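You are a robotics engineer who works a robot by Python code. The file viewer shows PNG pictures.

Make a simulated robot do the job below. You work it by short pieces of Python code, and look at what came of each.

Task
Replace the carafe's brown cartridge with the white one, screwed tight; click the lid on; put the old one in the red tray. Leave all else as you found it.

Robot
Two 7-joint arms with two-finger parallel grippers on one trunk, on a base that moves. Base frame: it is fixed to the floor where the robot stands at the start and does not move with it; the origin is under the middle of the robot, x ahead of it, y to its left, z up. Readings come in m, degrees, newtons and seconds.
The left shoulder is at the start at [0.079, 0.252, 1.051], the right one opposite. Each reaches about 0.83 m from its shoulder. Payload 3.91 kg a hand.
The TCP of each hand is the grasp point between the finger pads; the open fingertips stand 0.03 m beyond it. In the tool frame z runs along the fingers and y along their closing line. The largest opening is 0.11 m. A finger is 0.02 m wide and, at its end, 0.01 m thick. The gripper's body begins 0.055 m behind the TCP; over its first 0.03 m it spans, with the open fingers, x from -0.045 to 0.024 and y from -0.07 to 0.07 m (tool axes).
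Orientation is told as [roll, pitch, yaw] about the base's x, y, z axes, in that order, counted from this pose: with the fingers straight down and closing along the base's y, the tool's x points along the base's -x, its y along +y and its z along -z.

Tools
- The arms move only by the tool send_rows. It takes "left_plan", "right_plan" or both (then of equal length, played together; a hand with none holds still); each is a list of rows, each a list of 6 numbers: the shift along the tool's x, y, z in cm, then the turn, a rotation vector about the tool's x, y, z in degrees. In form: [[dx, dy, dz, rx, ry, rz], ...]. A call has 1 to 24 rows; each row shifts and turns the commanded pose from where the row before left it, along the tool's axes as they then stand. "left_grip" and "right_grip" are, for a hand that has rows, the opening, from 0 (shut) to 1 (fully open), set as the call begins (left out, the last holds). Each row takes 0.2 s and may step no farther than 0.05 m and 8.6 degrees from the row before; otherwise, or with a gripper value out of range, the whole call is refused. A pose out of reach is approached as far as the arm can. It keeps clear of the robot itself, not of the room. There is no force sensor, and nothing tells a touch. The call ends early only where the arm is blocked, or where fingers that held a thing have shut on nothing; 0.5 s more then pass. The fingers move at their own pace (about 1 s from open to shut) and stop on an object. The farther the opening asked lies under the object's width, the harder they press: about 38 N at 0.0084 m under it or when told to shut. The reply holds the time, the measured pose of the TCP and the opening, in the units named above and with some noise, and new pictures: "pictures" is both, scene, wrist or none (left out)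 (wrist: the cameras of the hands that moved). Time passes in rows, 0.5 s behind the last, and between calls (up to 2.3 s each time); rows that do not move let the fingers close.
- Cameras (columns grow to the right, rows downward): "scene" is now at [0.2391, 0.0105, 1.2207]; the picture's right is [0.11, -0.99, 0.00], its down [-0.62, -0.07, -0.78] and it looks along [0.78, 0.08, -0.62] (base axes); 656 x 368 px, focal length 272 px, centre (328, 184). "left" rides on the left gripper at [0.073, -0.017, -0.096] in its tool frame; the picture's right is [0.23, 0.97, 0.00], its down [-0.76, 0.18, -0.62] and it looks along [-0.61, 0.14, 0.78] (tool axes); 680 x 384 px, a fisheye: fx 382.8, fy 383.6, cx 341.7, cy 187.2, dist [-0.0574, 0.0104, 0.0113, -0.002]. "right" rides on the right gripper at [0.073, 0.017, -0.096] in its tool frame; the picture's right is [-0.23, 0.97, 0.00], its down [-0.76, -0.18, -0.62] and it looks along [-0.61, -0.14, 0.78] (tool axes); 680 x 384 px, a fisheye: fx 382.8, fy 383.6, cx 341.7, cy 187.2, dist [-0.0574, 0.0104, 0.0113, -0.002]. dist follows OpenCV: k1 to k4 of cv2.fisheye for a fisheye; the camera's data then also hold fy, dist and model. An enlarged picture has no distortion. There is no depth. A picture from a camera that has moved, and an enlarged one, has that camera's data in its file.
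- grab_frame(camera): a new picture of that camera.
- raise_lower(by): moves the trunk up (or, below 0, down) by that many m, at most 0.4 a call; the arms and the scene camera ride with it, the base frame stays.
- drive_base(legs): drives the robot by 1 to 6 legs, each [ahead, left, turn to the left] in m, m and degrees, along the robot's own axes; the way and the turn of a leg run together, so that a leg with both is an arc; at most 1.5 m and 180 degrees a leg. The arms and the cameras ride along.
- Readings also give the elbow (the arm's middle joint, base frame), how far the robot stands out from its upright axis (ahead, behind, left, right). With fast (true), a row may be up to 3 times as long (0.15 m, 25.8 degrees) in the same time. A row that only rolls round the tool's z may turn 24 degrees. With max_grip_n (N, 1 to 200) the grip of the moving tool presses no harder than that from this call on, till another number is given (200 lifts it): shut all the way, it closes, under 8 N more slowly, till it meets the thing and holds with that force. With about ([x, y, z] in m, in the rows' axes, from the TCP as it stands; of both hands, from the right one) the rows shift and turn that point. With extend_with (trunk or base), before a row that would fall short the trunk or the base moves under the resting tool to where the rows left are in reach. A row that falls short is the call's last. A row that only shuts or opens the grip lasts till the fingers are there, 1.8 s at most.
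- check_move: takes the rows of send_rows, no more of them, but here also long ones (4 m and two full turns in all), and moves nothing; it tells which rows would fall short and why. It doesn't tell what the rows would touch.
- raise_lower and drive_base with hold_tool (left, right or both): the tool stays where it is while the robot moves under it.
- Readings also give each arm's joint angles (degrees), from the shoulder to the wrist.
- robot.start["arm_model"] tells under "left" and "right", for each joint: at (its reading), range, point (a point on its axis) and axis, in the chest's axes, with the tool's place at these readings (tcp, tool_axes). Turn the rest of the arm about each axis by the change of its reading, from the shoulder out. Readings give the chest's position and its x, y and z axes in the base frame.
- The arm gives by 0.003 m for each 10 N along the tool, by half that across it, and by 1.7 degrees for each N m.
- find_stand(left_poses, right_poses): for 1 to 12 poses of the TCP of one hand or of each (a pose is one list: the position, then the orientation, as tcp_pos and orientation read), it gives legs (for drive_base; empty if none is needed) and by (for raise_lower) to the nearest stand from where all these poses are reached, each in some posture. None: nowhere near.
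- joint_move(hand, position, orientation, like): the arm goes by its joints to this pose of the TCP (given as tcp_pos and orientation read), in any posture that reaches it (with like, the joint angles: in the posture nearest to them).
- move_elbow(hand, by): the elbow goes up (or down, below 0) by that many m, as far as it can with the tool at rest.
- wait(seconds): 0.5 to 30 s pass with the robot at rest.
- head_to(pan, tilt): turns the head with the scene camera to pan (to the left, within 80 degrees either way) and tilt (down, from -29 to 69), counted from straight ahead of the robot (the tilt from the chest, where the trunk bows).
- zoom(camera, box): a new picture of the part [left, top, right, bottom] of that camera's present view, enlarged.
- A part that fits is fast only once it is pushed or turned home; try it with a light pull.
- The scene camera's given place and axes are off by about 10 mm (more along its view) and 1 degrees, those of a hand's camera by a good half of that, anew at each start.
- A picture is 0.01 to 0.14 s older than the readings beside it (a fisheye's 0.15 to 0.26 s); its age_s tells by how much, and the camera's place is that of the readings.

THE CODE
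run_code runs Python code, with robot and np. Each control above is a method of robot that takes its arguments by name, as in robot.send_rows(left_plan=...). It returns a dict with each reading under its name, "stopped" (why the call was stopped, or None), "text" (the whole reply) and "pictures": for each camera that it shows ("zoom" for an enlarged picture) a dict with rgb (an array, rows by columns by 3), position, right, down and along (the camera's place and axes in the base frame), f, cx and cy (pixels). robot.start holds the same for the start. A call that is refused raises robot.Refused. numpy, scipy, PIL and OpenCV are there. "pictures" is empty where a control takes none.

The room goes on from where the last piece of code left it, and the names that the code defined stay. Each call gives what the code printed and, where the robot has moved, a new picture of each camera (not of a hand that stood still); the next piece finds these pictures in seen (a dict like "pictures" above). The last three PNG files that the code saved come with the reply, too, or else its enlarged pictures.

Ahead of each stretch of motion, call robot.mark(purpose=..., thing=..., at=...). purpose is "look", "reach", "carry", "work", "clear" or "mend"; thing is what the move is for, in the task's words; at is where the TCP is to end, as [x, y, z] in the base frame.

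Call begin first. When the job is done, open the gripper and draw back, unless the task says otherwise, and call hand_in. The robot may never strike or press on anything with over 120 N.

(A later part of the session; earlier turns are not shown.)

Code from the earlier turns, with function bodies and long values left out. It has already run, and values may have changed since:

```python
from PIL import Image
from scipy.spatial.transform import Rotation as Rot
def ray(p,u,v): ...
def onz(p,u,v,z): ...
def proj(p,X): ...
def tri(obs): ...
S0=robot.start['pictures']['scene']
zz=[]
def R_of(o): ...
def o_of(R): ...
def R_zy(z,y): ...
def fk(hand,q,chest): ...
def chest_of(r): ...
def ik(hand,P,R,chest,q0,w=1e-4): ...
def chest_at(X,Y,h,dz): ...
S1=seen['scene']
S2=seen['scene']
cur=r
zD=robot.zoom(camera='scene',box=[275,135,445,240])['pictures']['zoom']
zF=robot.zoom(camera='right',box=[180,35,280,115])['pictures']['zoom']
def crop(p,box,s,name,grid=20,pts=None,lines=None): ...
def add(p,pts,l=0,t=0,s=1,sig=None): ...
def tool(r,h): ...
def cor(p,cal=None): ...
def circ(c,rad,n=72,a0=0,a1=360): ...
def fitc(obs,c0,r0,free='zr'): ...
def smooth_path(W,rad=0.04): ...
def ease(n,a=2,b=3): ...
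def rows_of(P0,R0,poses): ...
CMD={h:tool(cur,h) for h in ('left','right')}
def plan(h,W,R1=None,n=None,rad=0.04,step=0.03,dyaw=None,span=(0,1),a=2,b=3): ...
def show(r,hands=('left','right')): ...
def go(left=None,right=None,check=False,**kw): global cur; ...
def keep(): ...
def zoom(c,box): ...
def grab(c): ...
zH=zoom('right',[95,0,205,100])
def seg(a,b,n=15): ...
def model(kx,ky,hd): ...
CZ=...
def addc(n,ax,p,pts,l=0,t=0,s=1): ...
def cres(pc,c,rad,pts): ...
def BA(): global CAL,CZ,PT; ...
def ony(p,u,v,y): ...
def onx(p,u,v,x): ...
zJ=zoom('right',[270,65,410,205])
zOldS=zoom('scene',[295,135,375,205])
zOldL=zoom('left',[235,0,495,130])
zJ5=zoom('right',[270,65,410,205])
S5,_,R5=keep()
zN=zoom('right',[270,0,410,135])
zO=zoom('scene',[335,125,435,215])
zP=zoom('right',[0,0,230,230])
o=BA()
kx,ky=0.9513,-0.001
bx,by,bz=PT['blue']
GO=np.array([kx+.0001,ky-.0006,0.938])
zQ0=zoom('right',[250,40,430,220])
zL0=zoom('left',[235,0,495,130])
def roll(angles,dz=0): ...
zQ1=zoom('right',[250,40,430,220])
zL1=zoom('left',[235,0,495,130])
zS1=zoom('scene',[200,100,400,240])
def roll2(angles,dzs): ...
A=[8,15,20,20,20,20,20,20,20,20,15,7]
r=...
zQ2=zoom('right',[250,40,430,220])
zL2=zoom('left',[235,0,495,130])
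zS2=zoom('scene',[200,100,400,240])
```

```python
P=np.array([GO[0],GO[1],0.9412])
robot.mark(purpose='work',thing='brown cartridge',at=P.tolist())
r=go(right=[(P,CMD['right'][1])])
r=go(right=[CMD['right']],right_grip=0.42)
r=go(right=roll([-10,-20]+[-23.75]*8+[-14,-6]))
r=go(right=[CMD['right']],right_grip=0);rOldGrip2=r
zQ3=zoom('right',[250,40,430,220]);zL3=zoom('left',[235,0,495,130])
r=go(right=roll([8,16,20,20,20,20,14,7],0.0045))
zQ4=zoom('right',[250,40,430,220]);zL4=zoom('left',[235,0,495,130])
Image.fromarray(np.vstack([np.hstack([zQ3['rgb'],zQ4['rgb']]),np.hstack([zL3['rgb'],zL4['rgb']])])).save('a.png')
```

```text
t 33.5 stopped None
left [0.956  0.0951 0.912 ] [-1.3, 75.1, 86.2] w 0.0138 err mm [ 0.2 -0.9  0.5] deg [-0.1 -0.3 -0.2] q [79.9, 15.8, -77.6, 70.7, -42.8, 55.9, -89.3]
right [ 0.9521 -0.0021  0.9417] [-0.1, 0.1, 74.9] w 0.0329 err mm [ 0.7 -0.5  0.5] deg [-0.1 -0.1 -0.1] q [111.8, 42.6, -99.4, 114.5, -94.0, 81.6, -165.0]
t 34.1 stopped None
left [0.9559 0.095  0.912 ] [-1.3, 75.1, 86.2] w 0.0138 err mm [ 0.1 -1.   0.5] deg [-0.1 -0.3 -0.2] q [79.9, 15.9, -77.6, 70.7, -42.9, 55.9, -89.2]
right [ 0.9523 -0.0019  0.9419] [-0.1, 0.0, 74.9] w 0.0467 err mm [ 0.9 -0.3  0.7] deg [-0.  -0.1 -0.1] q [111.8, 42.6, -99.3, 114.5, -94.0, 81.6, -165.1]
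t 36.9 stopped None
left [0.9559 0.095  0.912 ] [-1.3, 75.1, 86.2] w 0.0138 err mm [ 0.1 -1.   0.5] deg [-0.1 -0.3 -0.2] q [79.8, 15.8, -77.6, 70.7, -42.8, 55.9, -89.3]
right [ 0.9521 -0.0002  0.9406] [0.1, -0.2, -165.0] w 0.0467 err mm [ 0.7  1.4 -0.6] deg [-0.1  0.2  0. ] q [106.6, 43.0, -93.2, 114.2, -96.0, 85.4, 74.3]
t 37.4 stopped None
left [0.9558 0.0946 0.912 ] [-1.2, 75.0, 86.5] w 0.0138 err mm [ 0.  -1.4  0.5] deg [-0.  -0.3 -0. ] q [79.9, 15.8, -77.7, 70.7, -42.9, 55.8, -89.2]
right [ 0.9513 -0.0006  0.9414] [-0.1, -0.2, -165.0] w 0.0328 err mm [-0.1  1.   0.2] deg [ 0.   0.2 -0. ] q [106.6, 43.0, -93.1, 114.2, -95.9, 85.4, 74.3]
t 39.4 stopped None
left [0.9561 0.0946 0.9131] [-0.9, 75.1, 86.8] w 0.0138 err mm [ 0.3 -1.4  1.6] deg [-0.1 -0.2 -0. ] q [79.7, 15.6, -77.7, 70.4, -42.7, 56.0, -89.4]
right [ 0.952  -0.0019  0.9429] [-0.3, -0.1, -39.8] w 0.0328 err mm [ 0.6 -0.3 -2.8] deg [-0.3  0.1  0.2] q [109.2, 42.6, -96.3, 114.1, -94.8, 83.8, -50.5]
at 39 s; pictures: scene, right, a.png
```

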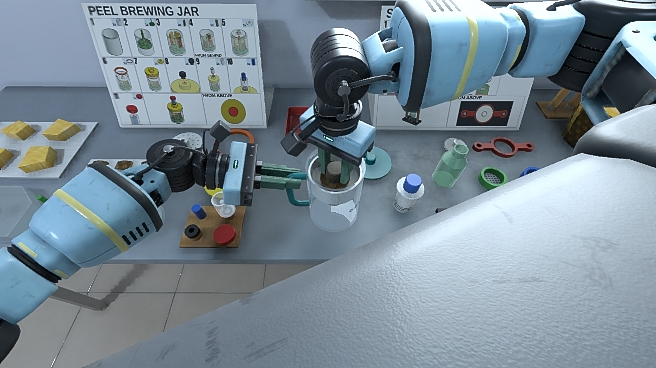

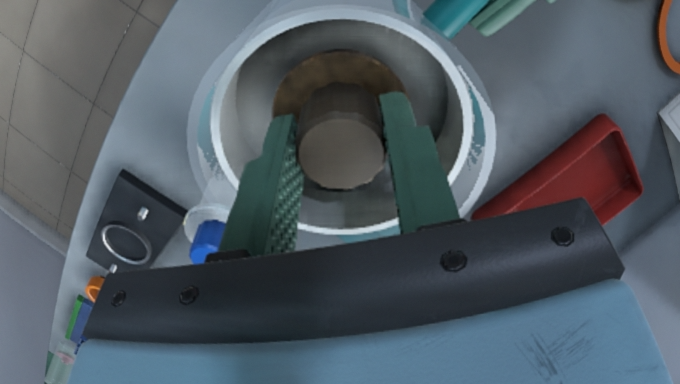

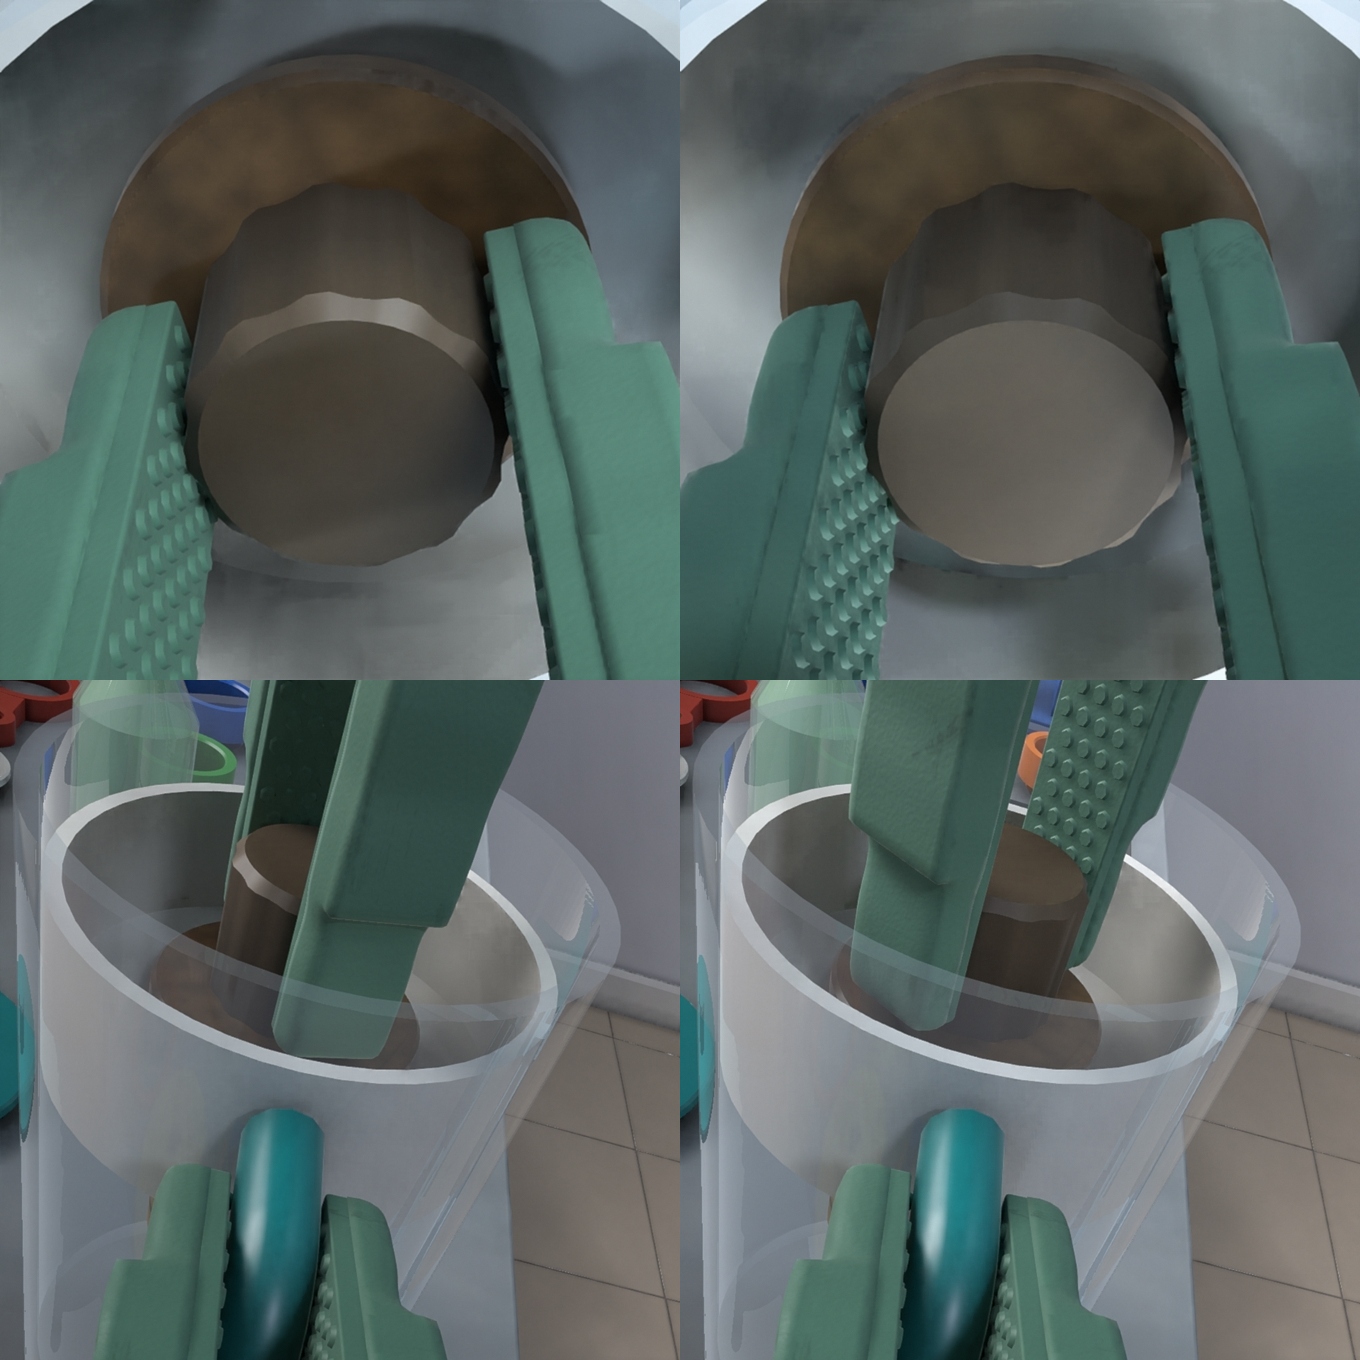

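```python
robot.mark(purpose='work',thing='brown cartridge',at=(CMD['right'][0]+[0,0,.0015]).tolist())
r=go(right=roll([8,16,20,20,20,16,10,5],0.0015))
zQ5=zoom('right',[250,40,430,220]);zL5=zoom('left',[235,0,495,130])
Image.fromarray(np.hstack([zQ5['rgb'],zL5['rgb']])).save('a.png')
```

```text
t 41.4 stopped None
left [0.9561 0.0942 0.9128] [-0.9, 75.4, 86.7] w 0.0138 err mm [ 0.3 -1.8  1.3] deg [-0.4 -0.2 -0.1] q [79.7, 15.7, -77.6, 70.5, -42.7, 55.9, -89.4]
right [ 0.9527 -0.0014  0.9435] [0.0, 0.0, 75.4] w 0.0328 err mm [ 1.3  0.2 -3.7] deg [-0.  -0.   0.4] q [111.4, 42.7, -98.6, 114.5, -94.0, 82.1, -165.6]
at 41 s; pictures: scene, right, a.png
```

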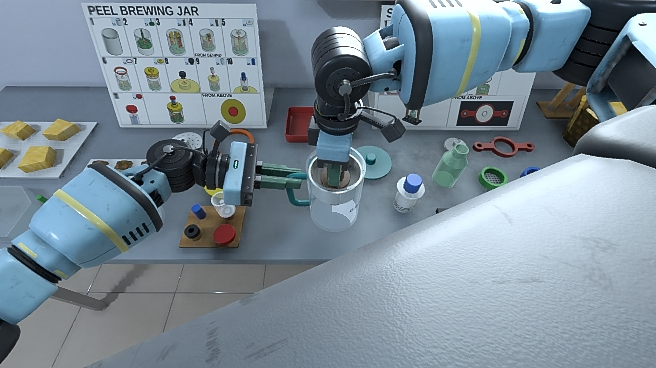

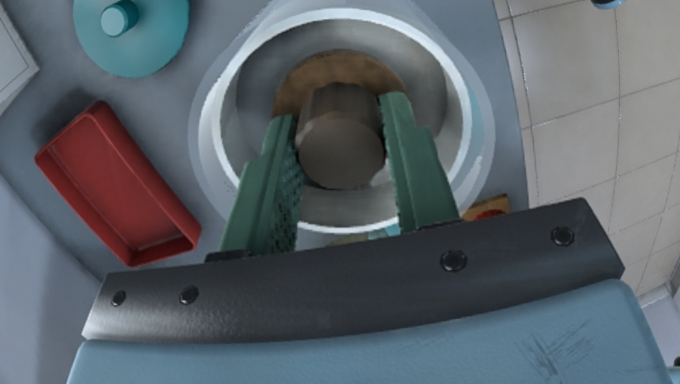

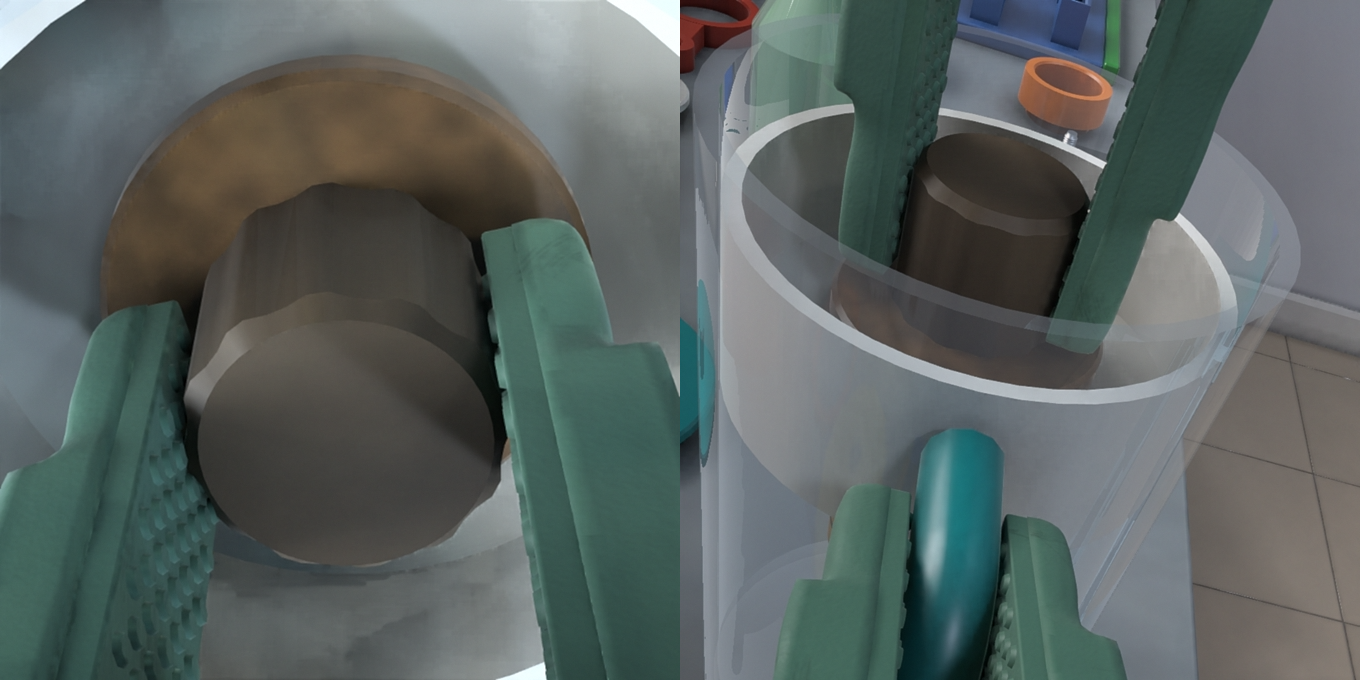

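```python
P=np.array([GO[0],GO[1],0.9435])
robot.mark(purpose='work',thing='brown cartridge',at=P.tolist())
r=go(right=[(P,CMD['right'][1])])
r=go(right=[CMD['right']]*2+roll([-10,-18]+[-23]*11+[-13,-6]),right_grip=0.42)
r=go(right=[CMD['right']],right_grip=0);rOldGrip3=r
zQ6=zoom('right',[250,40,430,220]);zL6=zoom('left',[235,0,495,130])
r=go(right=roll([8,16,20,20,20,20,20,20,20,20,14,7],0.0052))
zQ7=zoom('right',[250,40,430,220]);zL7=zoom('left',[235,0,495,130])
Image.fromarray(np.vstack([np.hstack([zQ6['rgb'],zQ7['rgb']]),np.hstack([zL6['rgb'],zL7['rgb']])])).save('a.png')
```

```text
t 41.9 stopped None
left [0.9558 0.0942 0.9126] [-1.2, 75.0, 86.3] w 0.0138 err mm [ 0.  -1.8  1.1] deg [-0.  -0.3 -0.2] q [79.7, 15.7, -77.6, 70.5, -42.8, 55.9, -89.4]
right [ 0.9517 -0.0013  0.9443] [0.0, -0.1, 75.4] w 0.0328 err mm [0.3 0.3 0.8] deg [ 0.1 -0.   0.4] q [111.3, 42.8, -98.6, 114.6, -94.2, 82.0, -165.6]
t 46.0 stopped None
left [0.9557 0.0945 0.9126] [-1.2, 75.0, 86.3] w 0.0138 err mm [-0.1 -1.5  1.1] deg [-0.  -0.3 -0.2] q [80.0, 15.8, -77.6, 70.8, -42.9, 55.8, -89.1]
right [ 0.9515 -0.0014  0.9433] [-0.1, -0.3, 134.9] w 0.0458 err mm [ 0.1  0.2 -0.2] deg [ 0.3  0.1 -0.1] q [104.7, 43.4, -90.0, 114.8, -96.7, 87.4, 134.4]
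t 46.8 stopped None
left [0.9559 0.0933 0.9118] [-1.1, 75.2, 86.3] w 0.0138 err mm [ 0.1 -2.7  0.3] deg [-0.2 -0.3 -0.3] q [80.0, 15.8, -77.7, 70.8, -42.9, 55.8, -89.1]
right [ 0.9517 -0.001   0.9434] [-0.4, -0.1, 134.6] w 0.0328 err mm [ 0.3  0.6 -0.1] deg [ 0.4 -0.2 -0.4] q [104.7, 43.3, -90.0, 114.8, -96.8, 87.4, 134.5]
t 49.7 stopped None
left [0.9562 0.0938 0.9118] [-1.1, 75.2, 86.3] w 0.0138 err mm [ 0.4 -2.2  0.3] deg [-0.2 -0.3 -0.3] q [80.0, 15.8, -77.7, 70.8, -42.9, 55.9, -89.1]
right [ 0.9506 -0.0015  0.9499] [0.1, 0.2, -19.9] w 0.0328 err mm [-0.8  0.1  1.2] deg [0.2 0.2 0.1] q [110.5, 43.1, -96.2, 114.9, -93.8, 83.8, -70.5]
at 50 s; pictures: scene, right, a.png
```

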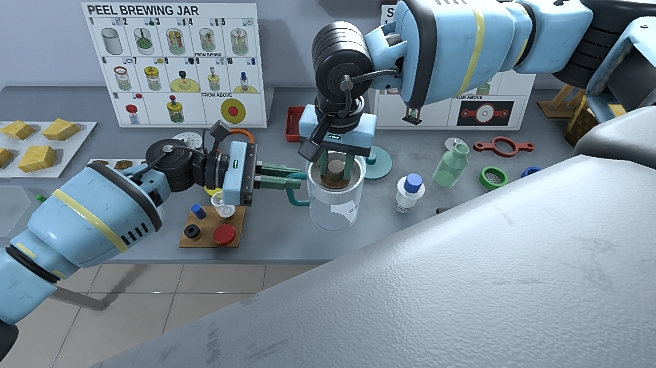

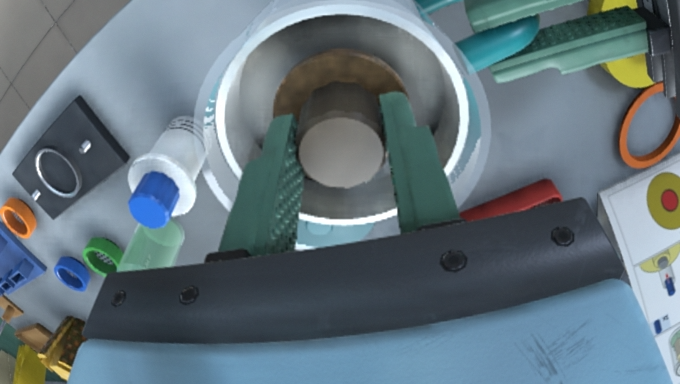

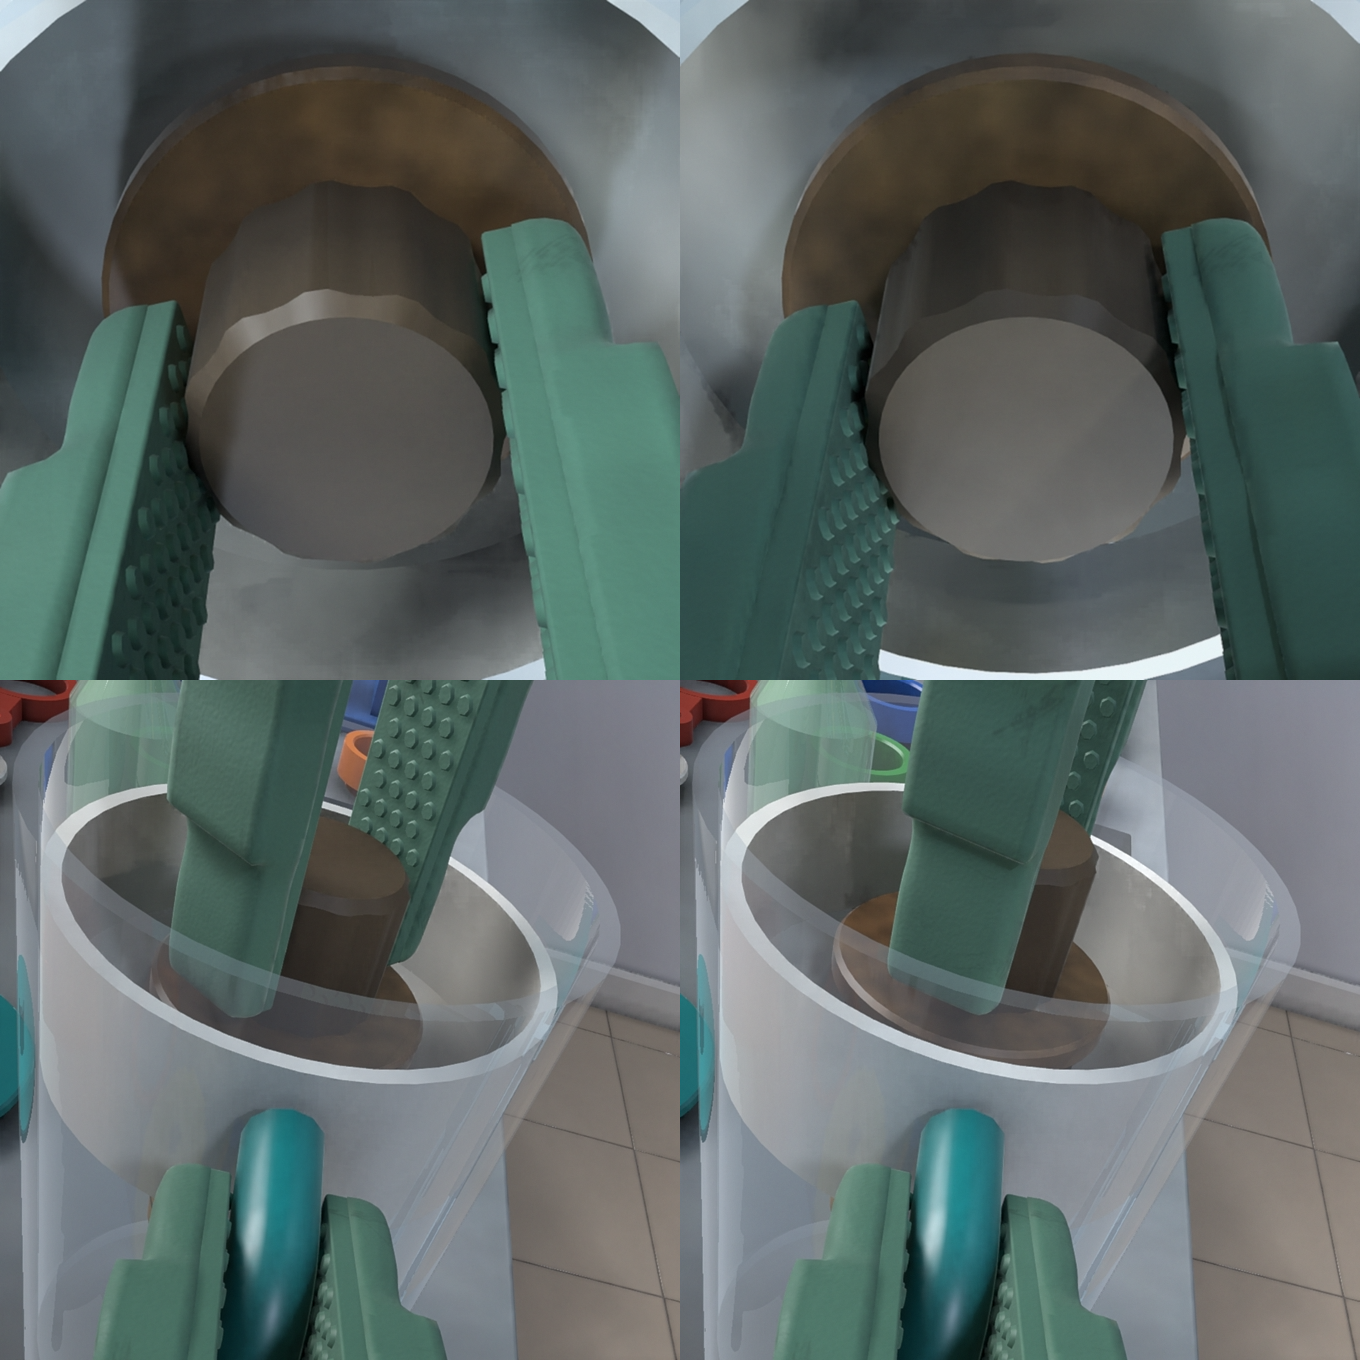

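```python
S6,_,R6=keep()
zT=zoom('scene',[275,95,365,150])
c=cor(zP)
print('zP rim',[onz(c,u,v,.805) for u,v in ((455,408),(240,364),(365,22))],'foot',onz(c,479,385,.775),onz(c,405,33,.775))
c=cor(S2)
print('S2',[onz(c,160+x/4,60+y/4,z) for x,y,z in ((505,330,.775),(765,330,.775),(500,300,.805),(768,300,.805),(512,188,.805),(760,188,.805))])
print('floor corner',tri([(cor(zP),266,318),(cor(S2),160+528/4,60+221/4)]))
for tg in ([1.225,0.005],[1.218,-0.01],[1.212,-0.025],[1.205,-0.035]):
    P0,R0=CMD['right'];ps=[(np.array([kx,ky,1.08]),R0),(np.array([tg[0]-.01,tg[1],1.03]),R0),(np.array([*tg,0.885]),R0)]
    print(tg,robot.check_move(right_plan=rows_of(P0,R0,ps))['text'],ik('right',ps[-1][0],R0,chest_of(cur),cur['right_joint angles']))
```

```text
zP rim [array([1.178 , 0.1026, 0.805 ]), array([1.2916, 0.0884, 0.805 ]), array([ 1.1568, -0.0722,  0.805 ])] foot [1.179  0.1016 0.775 ] [ 1.1603 -0.0701  0.775 ]
S2 [array([1.1783, 0.1019, 0.775 ]), array([ 1.1606, -0.0764,  0.775 ]), array([1.1769, 0.1017, 0.805 ]), array([ 1.1594, -0.0759,  0.805 ]), array([1.2898, 0.0911, 0.805 ]), array([ 1.2725, -0.088 ,  0.805 ])]
floor corner (array([1.3196, 0.0842, 0.7483]), [0.00018255373378758797, 0.00018255373378755214])
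[1.225, 0.005] right hand would fall short: row 3 (row 3: the arm is stretched; short by 0.085 m and 0.0 degrees; the last pose is in reach with the trunk moved by -0.05 m; with extend_with the robot looks for a place from which the rows are in reach) (array([ 102.0908,    5.2699,  -86.4771,   10.7799,  -94.6282,   78.6904, -136.7417]), np.float64(0.11605920856061772))
[1.218, -0.01] right hand would fall short: row 3 (row 3: the arm is stretched; short by 0.012 m and 0.0 degrees; the last pose is in reach with the trunk moved by -0.05 m; with extend_with the robot looks for a place from which the rows are in reach) (array([ 102.3249,    6.3988,  -89.9273,   10.8648,  -90.8901,   79.8141, -137.8002]), np.float64(0.03611333551208857))
[1.212, -0.025] every row is in reach (array([ 102.7226,   14.2225,  -92.458 ,   24.8125,  -89.4618,   79.9917, -131.6067]), np.float64(0.000273711829426952))
[1.205, -0.035] every row is in reach (array([ 102.9592,   19.6816,  -93.1059,   34.7417,  -89.7803,   79.6434, -127.072 ]), np.float64(0.00014460998708176455))
at 50 s; pictures: scene, 098_zoom.png
```

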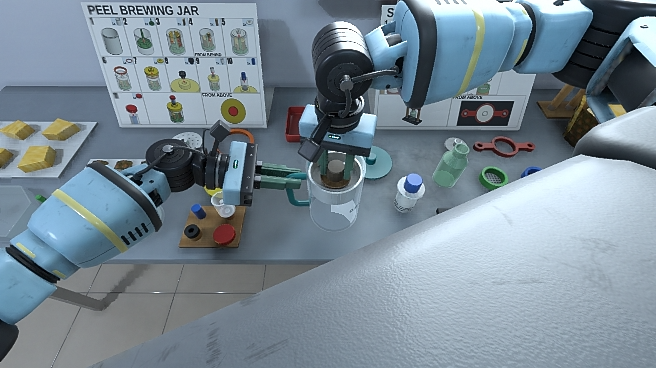

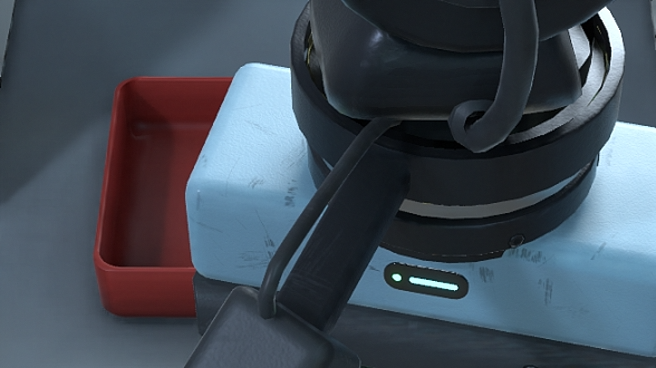

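```python
a=crop(S0,(330,0,470,60),8,None);b=crop(S1,(330,30,470,90),8,None);c=crop(S2,(230,0,370,60),8,None);d=crop(S5,(490,0,630,60),8,None)
Image.fromarray(np.vstack([a,b,c])).save('a.png')
```

```text
at 50 s; pictures: a.png
```

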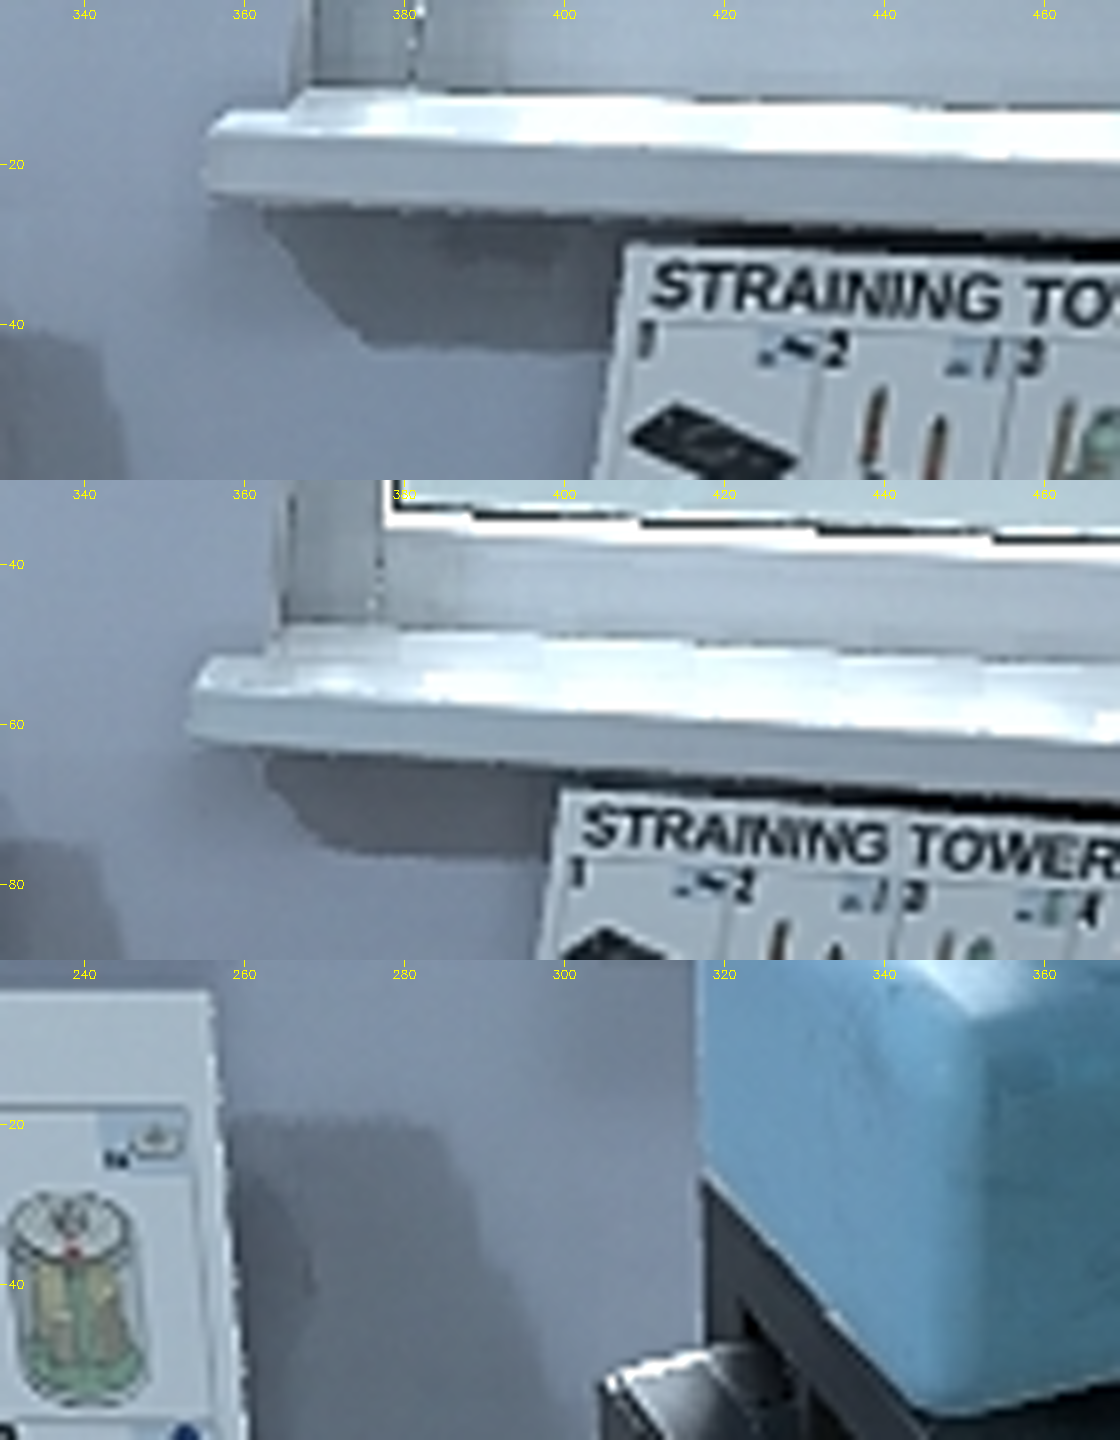

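```python
print('sill',tri([(cor(S0),355.3,15.8),(cor(S1),353.6,55.7)]),tri([(cor(S0),354.8,23.6),(cor(S1),352.9,61.6)]))
print('poster top',tri([(cor(S0),407.8,29.8),(cor(S1),399.6,68)]))
print('table back',onz(cor(S2),290,87,.775))
print('cart length',CZ['otop'][0]-CZ['old'][0],bz-CZ['cb'][0])
P,T=tool(cur,'right')
x=fitc([(zQ7,[(199,440),(494,440),(346,317),(346,559)])],[P[0],P[1],P[2]-.006],.0148,'xyz');print('top in hand',x,T.T@(x[0][:3]-P))
TR=np.array([1.208,-0.022,0.884])
P0=CMD['right'][0]
pr=plan('right',[[P0[0],P0[1],1.085],[1.10,-0.012,1.075],[1.203,-0.022,1.0],TR+[0,0,.004]],rad=[0.05,0.06,0.07],step=0.032,a=3,b=3)
pr.append((TR,pr[-1][1]))
print(len(pr));go(right=pr,check=True)
for P,R in pr: print(P,np.hypot(P[0]-kx,P[1]-ky).round(3),(P[2]-.107).round(3))
```

```text
sill (array([1.3638, 0.0292, 1.0753]), [0.0009275114675690073, 0.0009275114675690253]) (array([1.3786, 0.0302, 1.0494]), [0.00031534457111588273, 0.00031534457111586663])
poster top (array([ 1.3552, -0.1577,  1.0382]), [0.000390824088109483, 0.0003908240881094375])
table back [1.4263 0.0846 0.775 ]
cart length 0.1011928021324825 0.09901811524863557
top in hand (array([ 0.9517, -0.003 ,  0.9401,  0.0148]), 0.0001) [-0.0016 -0.001   0.0098]
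20
every row is in reach
[ 0.9514 -0.0016  0.9564] 0.001 0.849
[ 0.9514 -0.0016  0.9718] 0.001 0.865
[ 0.9514 -0.0016  0.9949] 0.001 0.888
[ 0.9514 -0.0016  1.0258] 0.001 0.919
[ 0.9544 -0.0018  1.0563] 0.003 0.949
[ 0.9744 -0.0032  1.0783] 0.023 0.971
[ 1.0048 -0.0053  1.0814] 0.054 0.974
[ 1.0354 -0.0075  1.0793] 0.084 0.972
[ 1.066  -0.0097  1.0757] 0.115 0.969
[ 1.0956 -0.012   1.0677] 0.145 0.961
[ 1.1237 -0.0144  1.0553] 0.173 0.948
[ 1.1496 -0.0168  1.0389] 0.199 0.932
[ 1.1726 -0.019   1.0185] 0.222 0.912
[ 1.1901 -0.0207  0.9933] 0.24 0.886
[ 1.2011 -0.0217  0.9646] 0.251 0.858
[ 1.2059 -0.022   0.9342] 0.255 0.827
[ 1.207  -0.022   0.9111] 0.257 0.804
[ 1.2077 -0.022   0.8957] 0.257 0.789
[ 1.208 -0.022  0.888] 0.258 0.781
[ 1.208 -0.022  0.884] 0.258 0.777
at 50 s; pictures: scene
```

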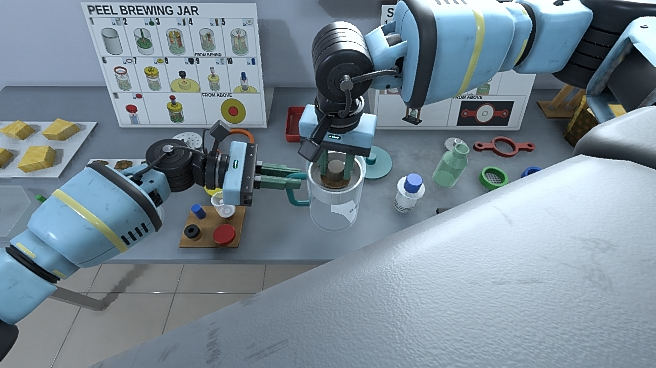

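```python
TR[2]=0.883;pr[-1]=(TR.copy(),pr[-1][1])
robot.mark(purpose='carry',thing='brown cartridge',at=TR.tolist())
r=go(right=pr);print(r['chest position'])
zQ8=zoom('right',[250,40,430,220]);zSock=zoom('scene',[295,135,375,205]);zT=zoom('scene',[275,80,385,150]);zL8=zoom('left',[235,0,495,130])
Image.fromarray(np.hstack([zQ8['rgb'],zL8['rgb']])).save('a.png');Image.fromarray(np.hstack([zSock['rgb'],zT['rgb']])).save('b.png')
```

```text
t 53.9 stopped None
left [0.9544 0.0946 0.9123] [-1.1, 75.0, 86.6] w 0.0138 err mm [-1.4 -1.4  0.8] deg [-0.  -0.3 -0. ] q [79.6, 15.7, -77.7, 70.3, -42.8, 55.9, -89.4]
right [ 1.209  -0.0222  0.8884] [-0.2, -0.2, -20.0] w 0.0328 err mm [ 1.  -0.2  5.4] deg [-0.3 -0.1 -0. ] q [102.3, 15.2, -91.7, 27.6, -90.8, 80.2, -129.7]
[0.5101, 0.0421, 1.1935]
at 54 s; pictures: scene, right, a.png, b.png
```

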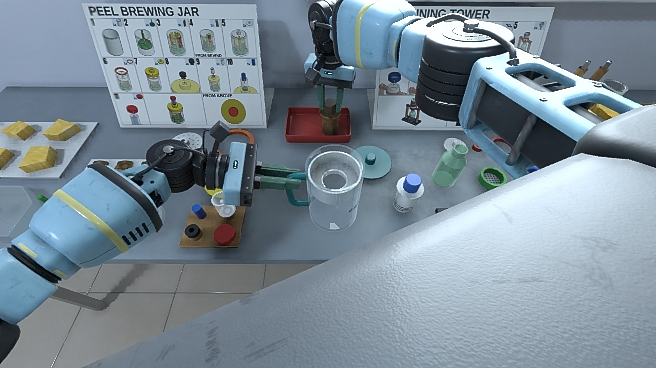

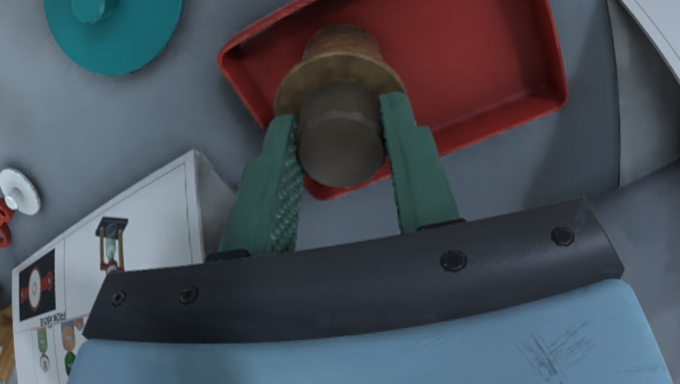

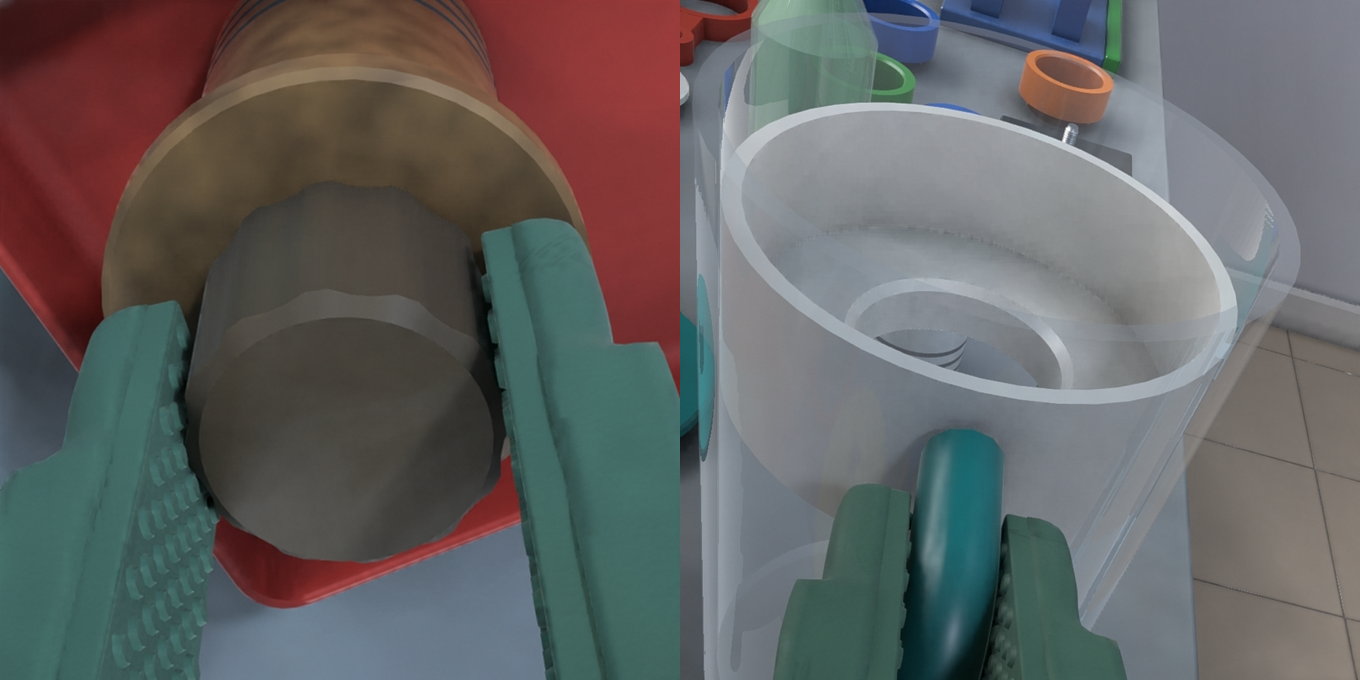

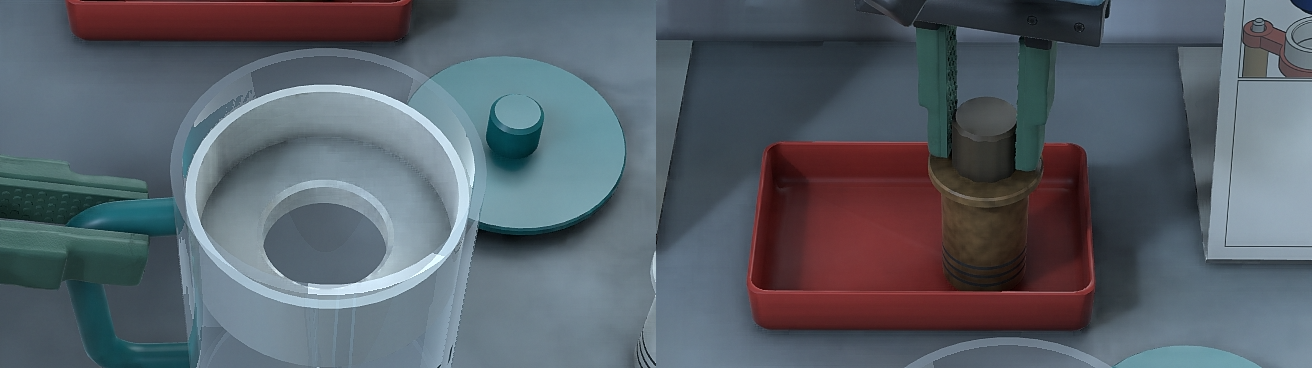

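```python
robot.mark(purpose='clear',thing='brown cartridge',at=[1.2,-0.022,0.97])
r=go(right=[(TR+[0,0,.004],CMD['right'][1])],right_grip=0.5)
tgt=np.array([bx,by,0.935])
robot.mark(purpose='reach',thing='white cartridge',at=tgt.tolist())
pr=plan('right',[[1.204,-0.023,0.98],[1.07,-0.13,0.99],[bx,by,0.98],tgt],dyaw=75,rad=[0.05,0.06,0.04],span=(0.13,0.97),step=0.04)
t=robot.check_move(right_plan=rows_of(*CMD['right'],pr))['text'];print(len(pr),t)
if t.startswith('every'):
    r=go(right=pr)
    zW=zoom('right',[270,20,410,155]);zSock=zoom('scene',[295,135,375,205]);zT=zoom('scene',[275,80,385,150])
```

```text
t 54.7 stopped None
left [0.9547 0.0946 0.9124] [-1.1, 75.0, 86.5] w 0.0138 err mm [-1.1 -1.4  0.9] deg [-0.  -0.3 -0.1] q [79.7, 15.7, -77.7, 70.4, -42.8, 56.0, -89.4]
right [ 1.2081 -0.0229  0.8877] [0.3, -0.2, -20.0] w 0.055 err mm [ 0.1 -0.9  0.7] deg [ 0.2 -0.3  0. ] q [102.3, 16.3, -91.6, 29.7, -90.7, 79.8, -128.8]
14 every row is in reach
t 57.9 stopped None
left [0.9548 0.0947 0.9123] [-1.1, 75.1, 86.5] w 0.0138 err mm [-1.  -1.3  0.8] deg [-0.1 -0.3 -0.1] q [79.8, 15.8, -77.7, 70.5, -42.8, 56.0, -89.3]
right [ 0.9531 -0.1643  0.9347] [0.1, -0.1, 55.0] w 0.055 err mm [ 0.8  1.8 -0.3] deg [0.1 0.  0. ] q [107.1, 71.6, -96.0, 124.5, -97.2, 82.2, -163.8]
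at 58 s; pictures: scene, right, 115_zoom.png, 116_zoom.png, 117_zoom.png
```

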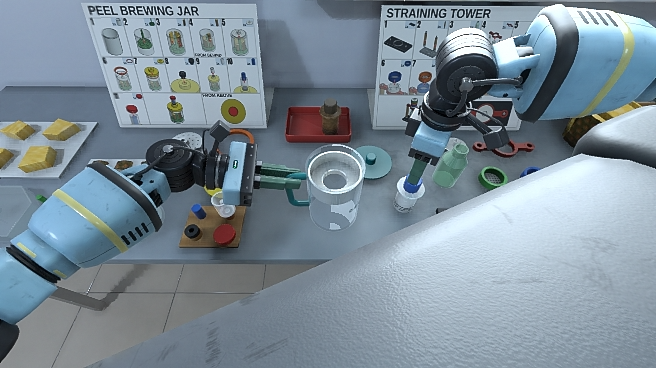

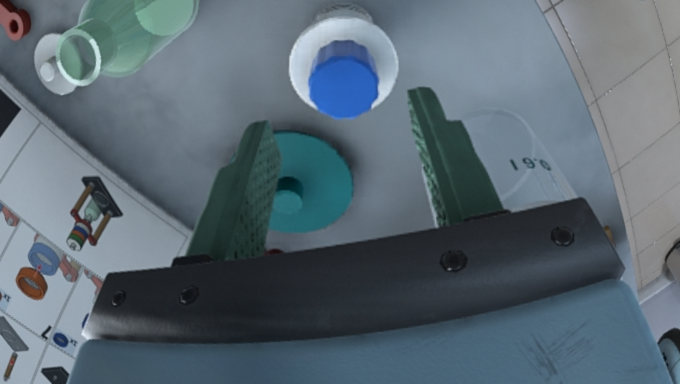

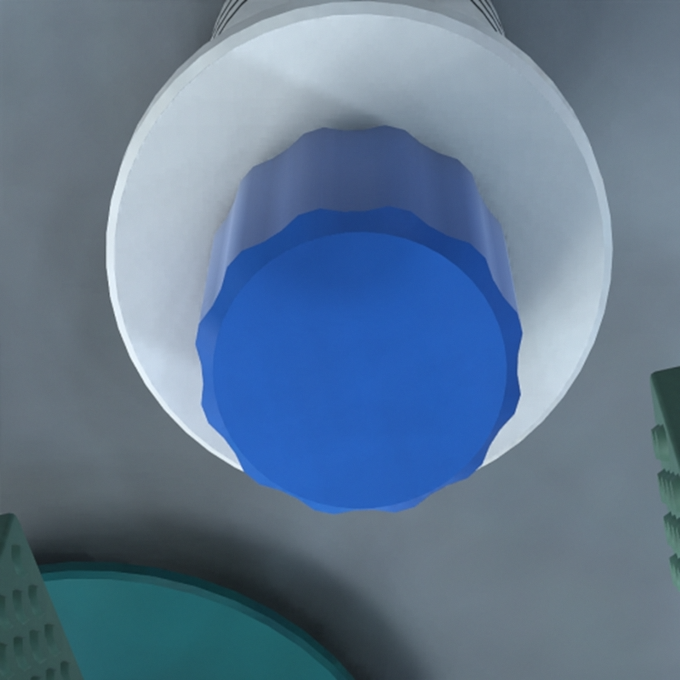

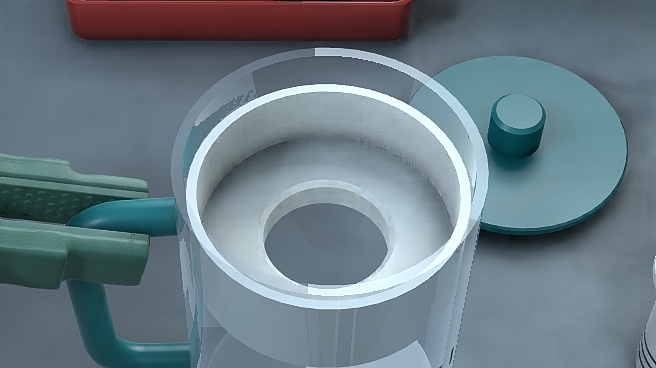

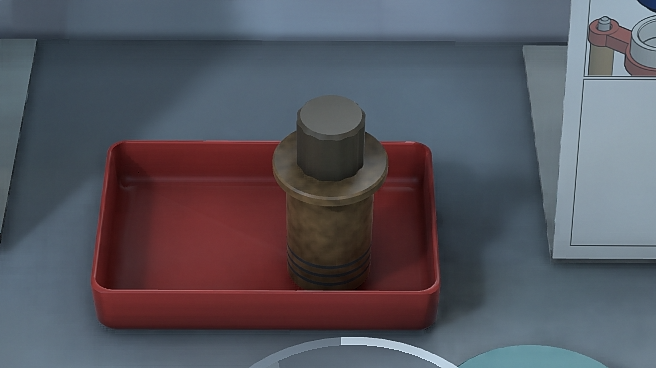

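```python
S7,_,R7=keep()
pts=[(213,370),(506,370),(359,232),(360,509)]
print(fitc([(zW,pts)],[bx,by,.875],.0148,'xyr'),fitc([(zW,pts)],[bx,by,.875],.0148,'xyz'))
print(tri([(cor(zW),360,378),(cor(zH),279,446),(cor(zF),275,473),(cor(zD),519,157)]))
print('funnel now',fitc([(zSock,[(186,195),(471,195),(330,84),(330,309)])],[kx,ky,CZ['ftop'][0]],.05,'xyr'),'then',fitc([(zOldS,[(186,197),(471,197),(330,86),(330,311)])],[kx,ky,CZ['ftop'][0]],.05,'xyr'))
print('hole',fitc([(zSock,[(263,238),(390,238),(327,187)])],[kx-.001,ky-.001,.9],.024,'zr'))
pts=[(46,195),(200,102),(558,312),(400,404),(200,355)]
zL9=zoom('left',[235,0,495,130])
print(fitc([(zL9,[(42,195),(200,102),(557,312),(400,404),(200,355)])],[kx,ky,CZ['ftop'][0]],.05,'xyr'),fitc([(zOldL,[(42,195),(200,102),(557,312),(400,404),(200,355)])],[kx,ky,CZ['ftop'][0]],.05,'xyr'))
```

```text
(array([ 0.9516, -0.1656,  0.875 ,  0.0149]), 0.0) (array([ 0.9511, -0.166 ,  0.8765,  0.0148]), 0.0)
(array([ 0.9516, -0.1659,  0.8756]), [0.0002626400764659018, 0.0003890396137609499, 0.0005801384342826458, 0.0007747103559161595])
funnel now (array([ 0.9511, -0.0012,  0.9254,  0.05  ]), 0.0001) then (array([ 0.9502, -0.0012,  0.9254,  0.05  ]), 0.0002)
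hole (array([ 0.9503, -0.002 ,  0.8978,  0.0234]), 0.0009)
(array([0.9516, 0.0029, 0.9254, 0.049 ]), 0.0003) (array([ 0.9514, -0.001 ,  0.9254,  0.0498]), 0.0003)
at 58 s; pictures: 119_zoom.png
```

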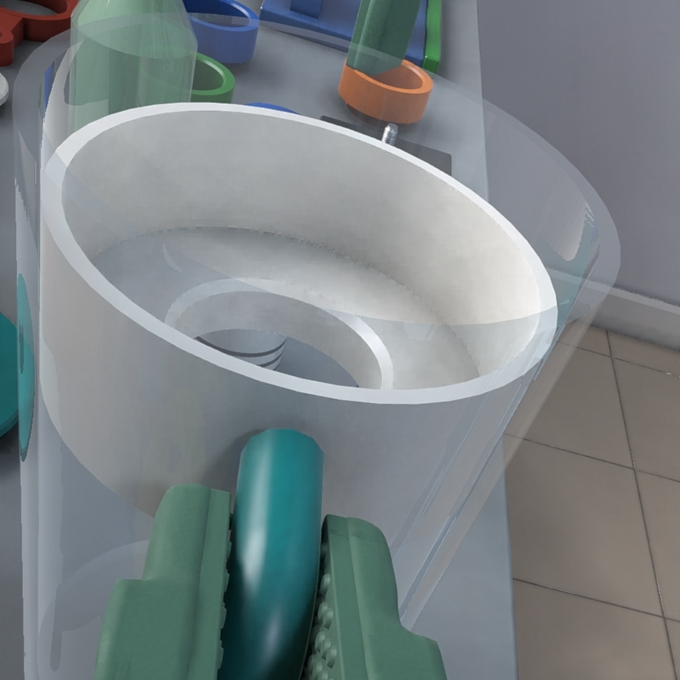

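```python
GW=np.array([0.9513,-0.1668,0.8822])
robot.mark(purpose='reach',thing='white cartridge',at=GW.tolist())
r=go(right=plan('right',[GW],n=5,a=1,b=2))
zW1=zoom('right',[250,40,430,220])
r=go(right=[CMD['right']],right_grip=0);rWGrip=r
zW2=zoom('right',[250,40,430,220]);zW3=zoom('scene',[360,140,470,225])
Image.fromarray(np.hstack([zW1['rgb'],zW2['rgb']])).save('a.png');Image.fromarray(zW3['rgb']).save('b.png')
print(zL9['position'],zOldL['position'],zL9['along'],zOldL['along'])
```

```text
t 59.3 stopped None
left [0.9548 0.0947 0.9123] [-1.1, 75.1, 86.5] w 0.0138 err mm [-1.  -1.3  0.8] deg [-0.1 -0.3 -0.1] q [79.8, 15.8, -77.7, 70.5, -42.8, 56.0, -89.3]
right [ 0.9506 -0.1659  0.883 ] [0.1, 0.0, 54.8] w 0.055 err mm [-0.7  0.9  0.8] deg [ 0.1  0.1 -0.2] q [100.9, 70.2, -98.6, 122.1, -103.4, 76.2, -163.4]
t 60.0 stopped None
left [0.9548 0.0946 0.9124] [-1.1, 75.0, 86.5] w 0.0138 err mm [-1.  -1.4  0.9] deg [-0.  -0.3 -0.1] q [79.9, 15.8, -77.7, 70.6, -42.8, 56.0, -89.3]
right [ 0.9506 -0.166   0.8829] [0.1, 0.0, 54.8] w 0.0331 err mm [-0.7  0.8  0.7] deg [ 0.1  0.1 -0.2] q [100.9, 70.2, -98.6, 122.1, -103.4, 76.2, -163.4]
[0.9753 0.1681 1.0075] [0.9759 0.1668 1.0087] [-0.1648 -0.5918 -0.7891] [-0.1665 -0.5918 -0.7888]
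at 60 s; pictures: scene, right, a.png, b.png
```

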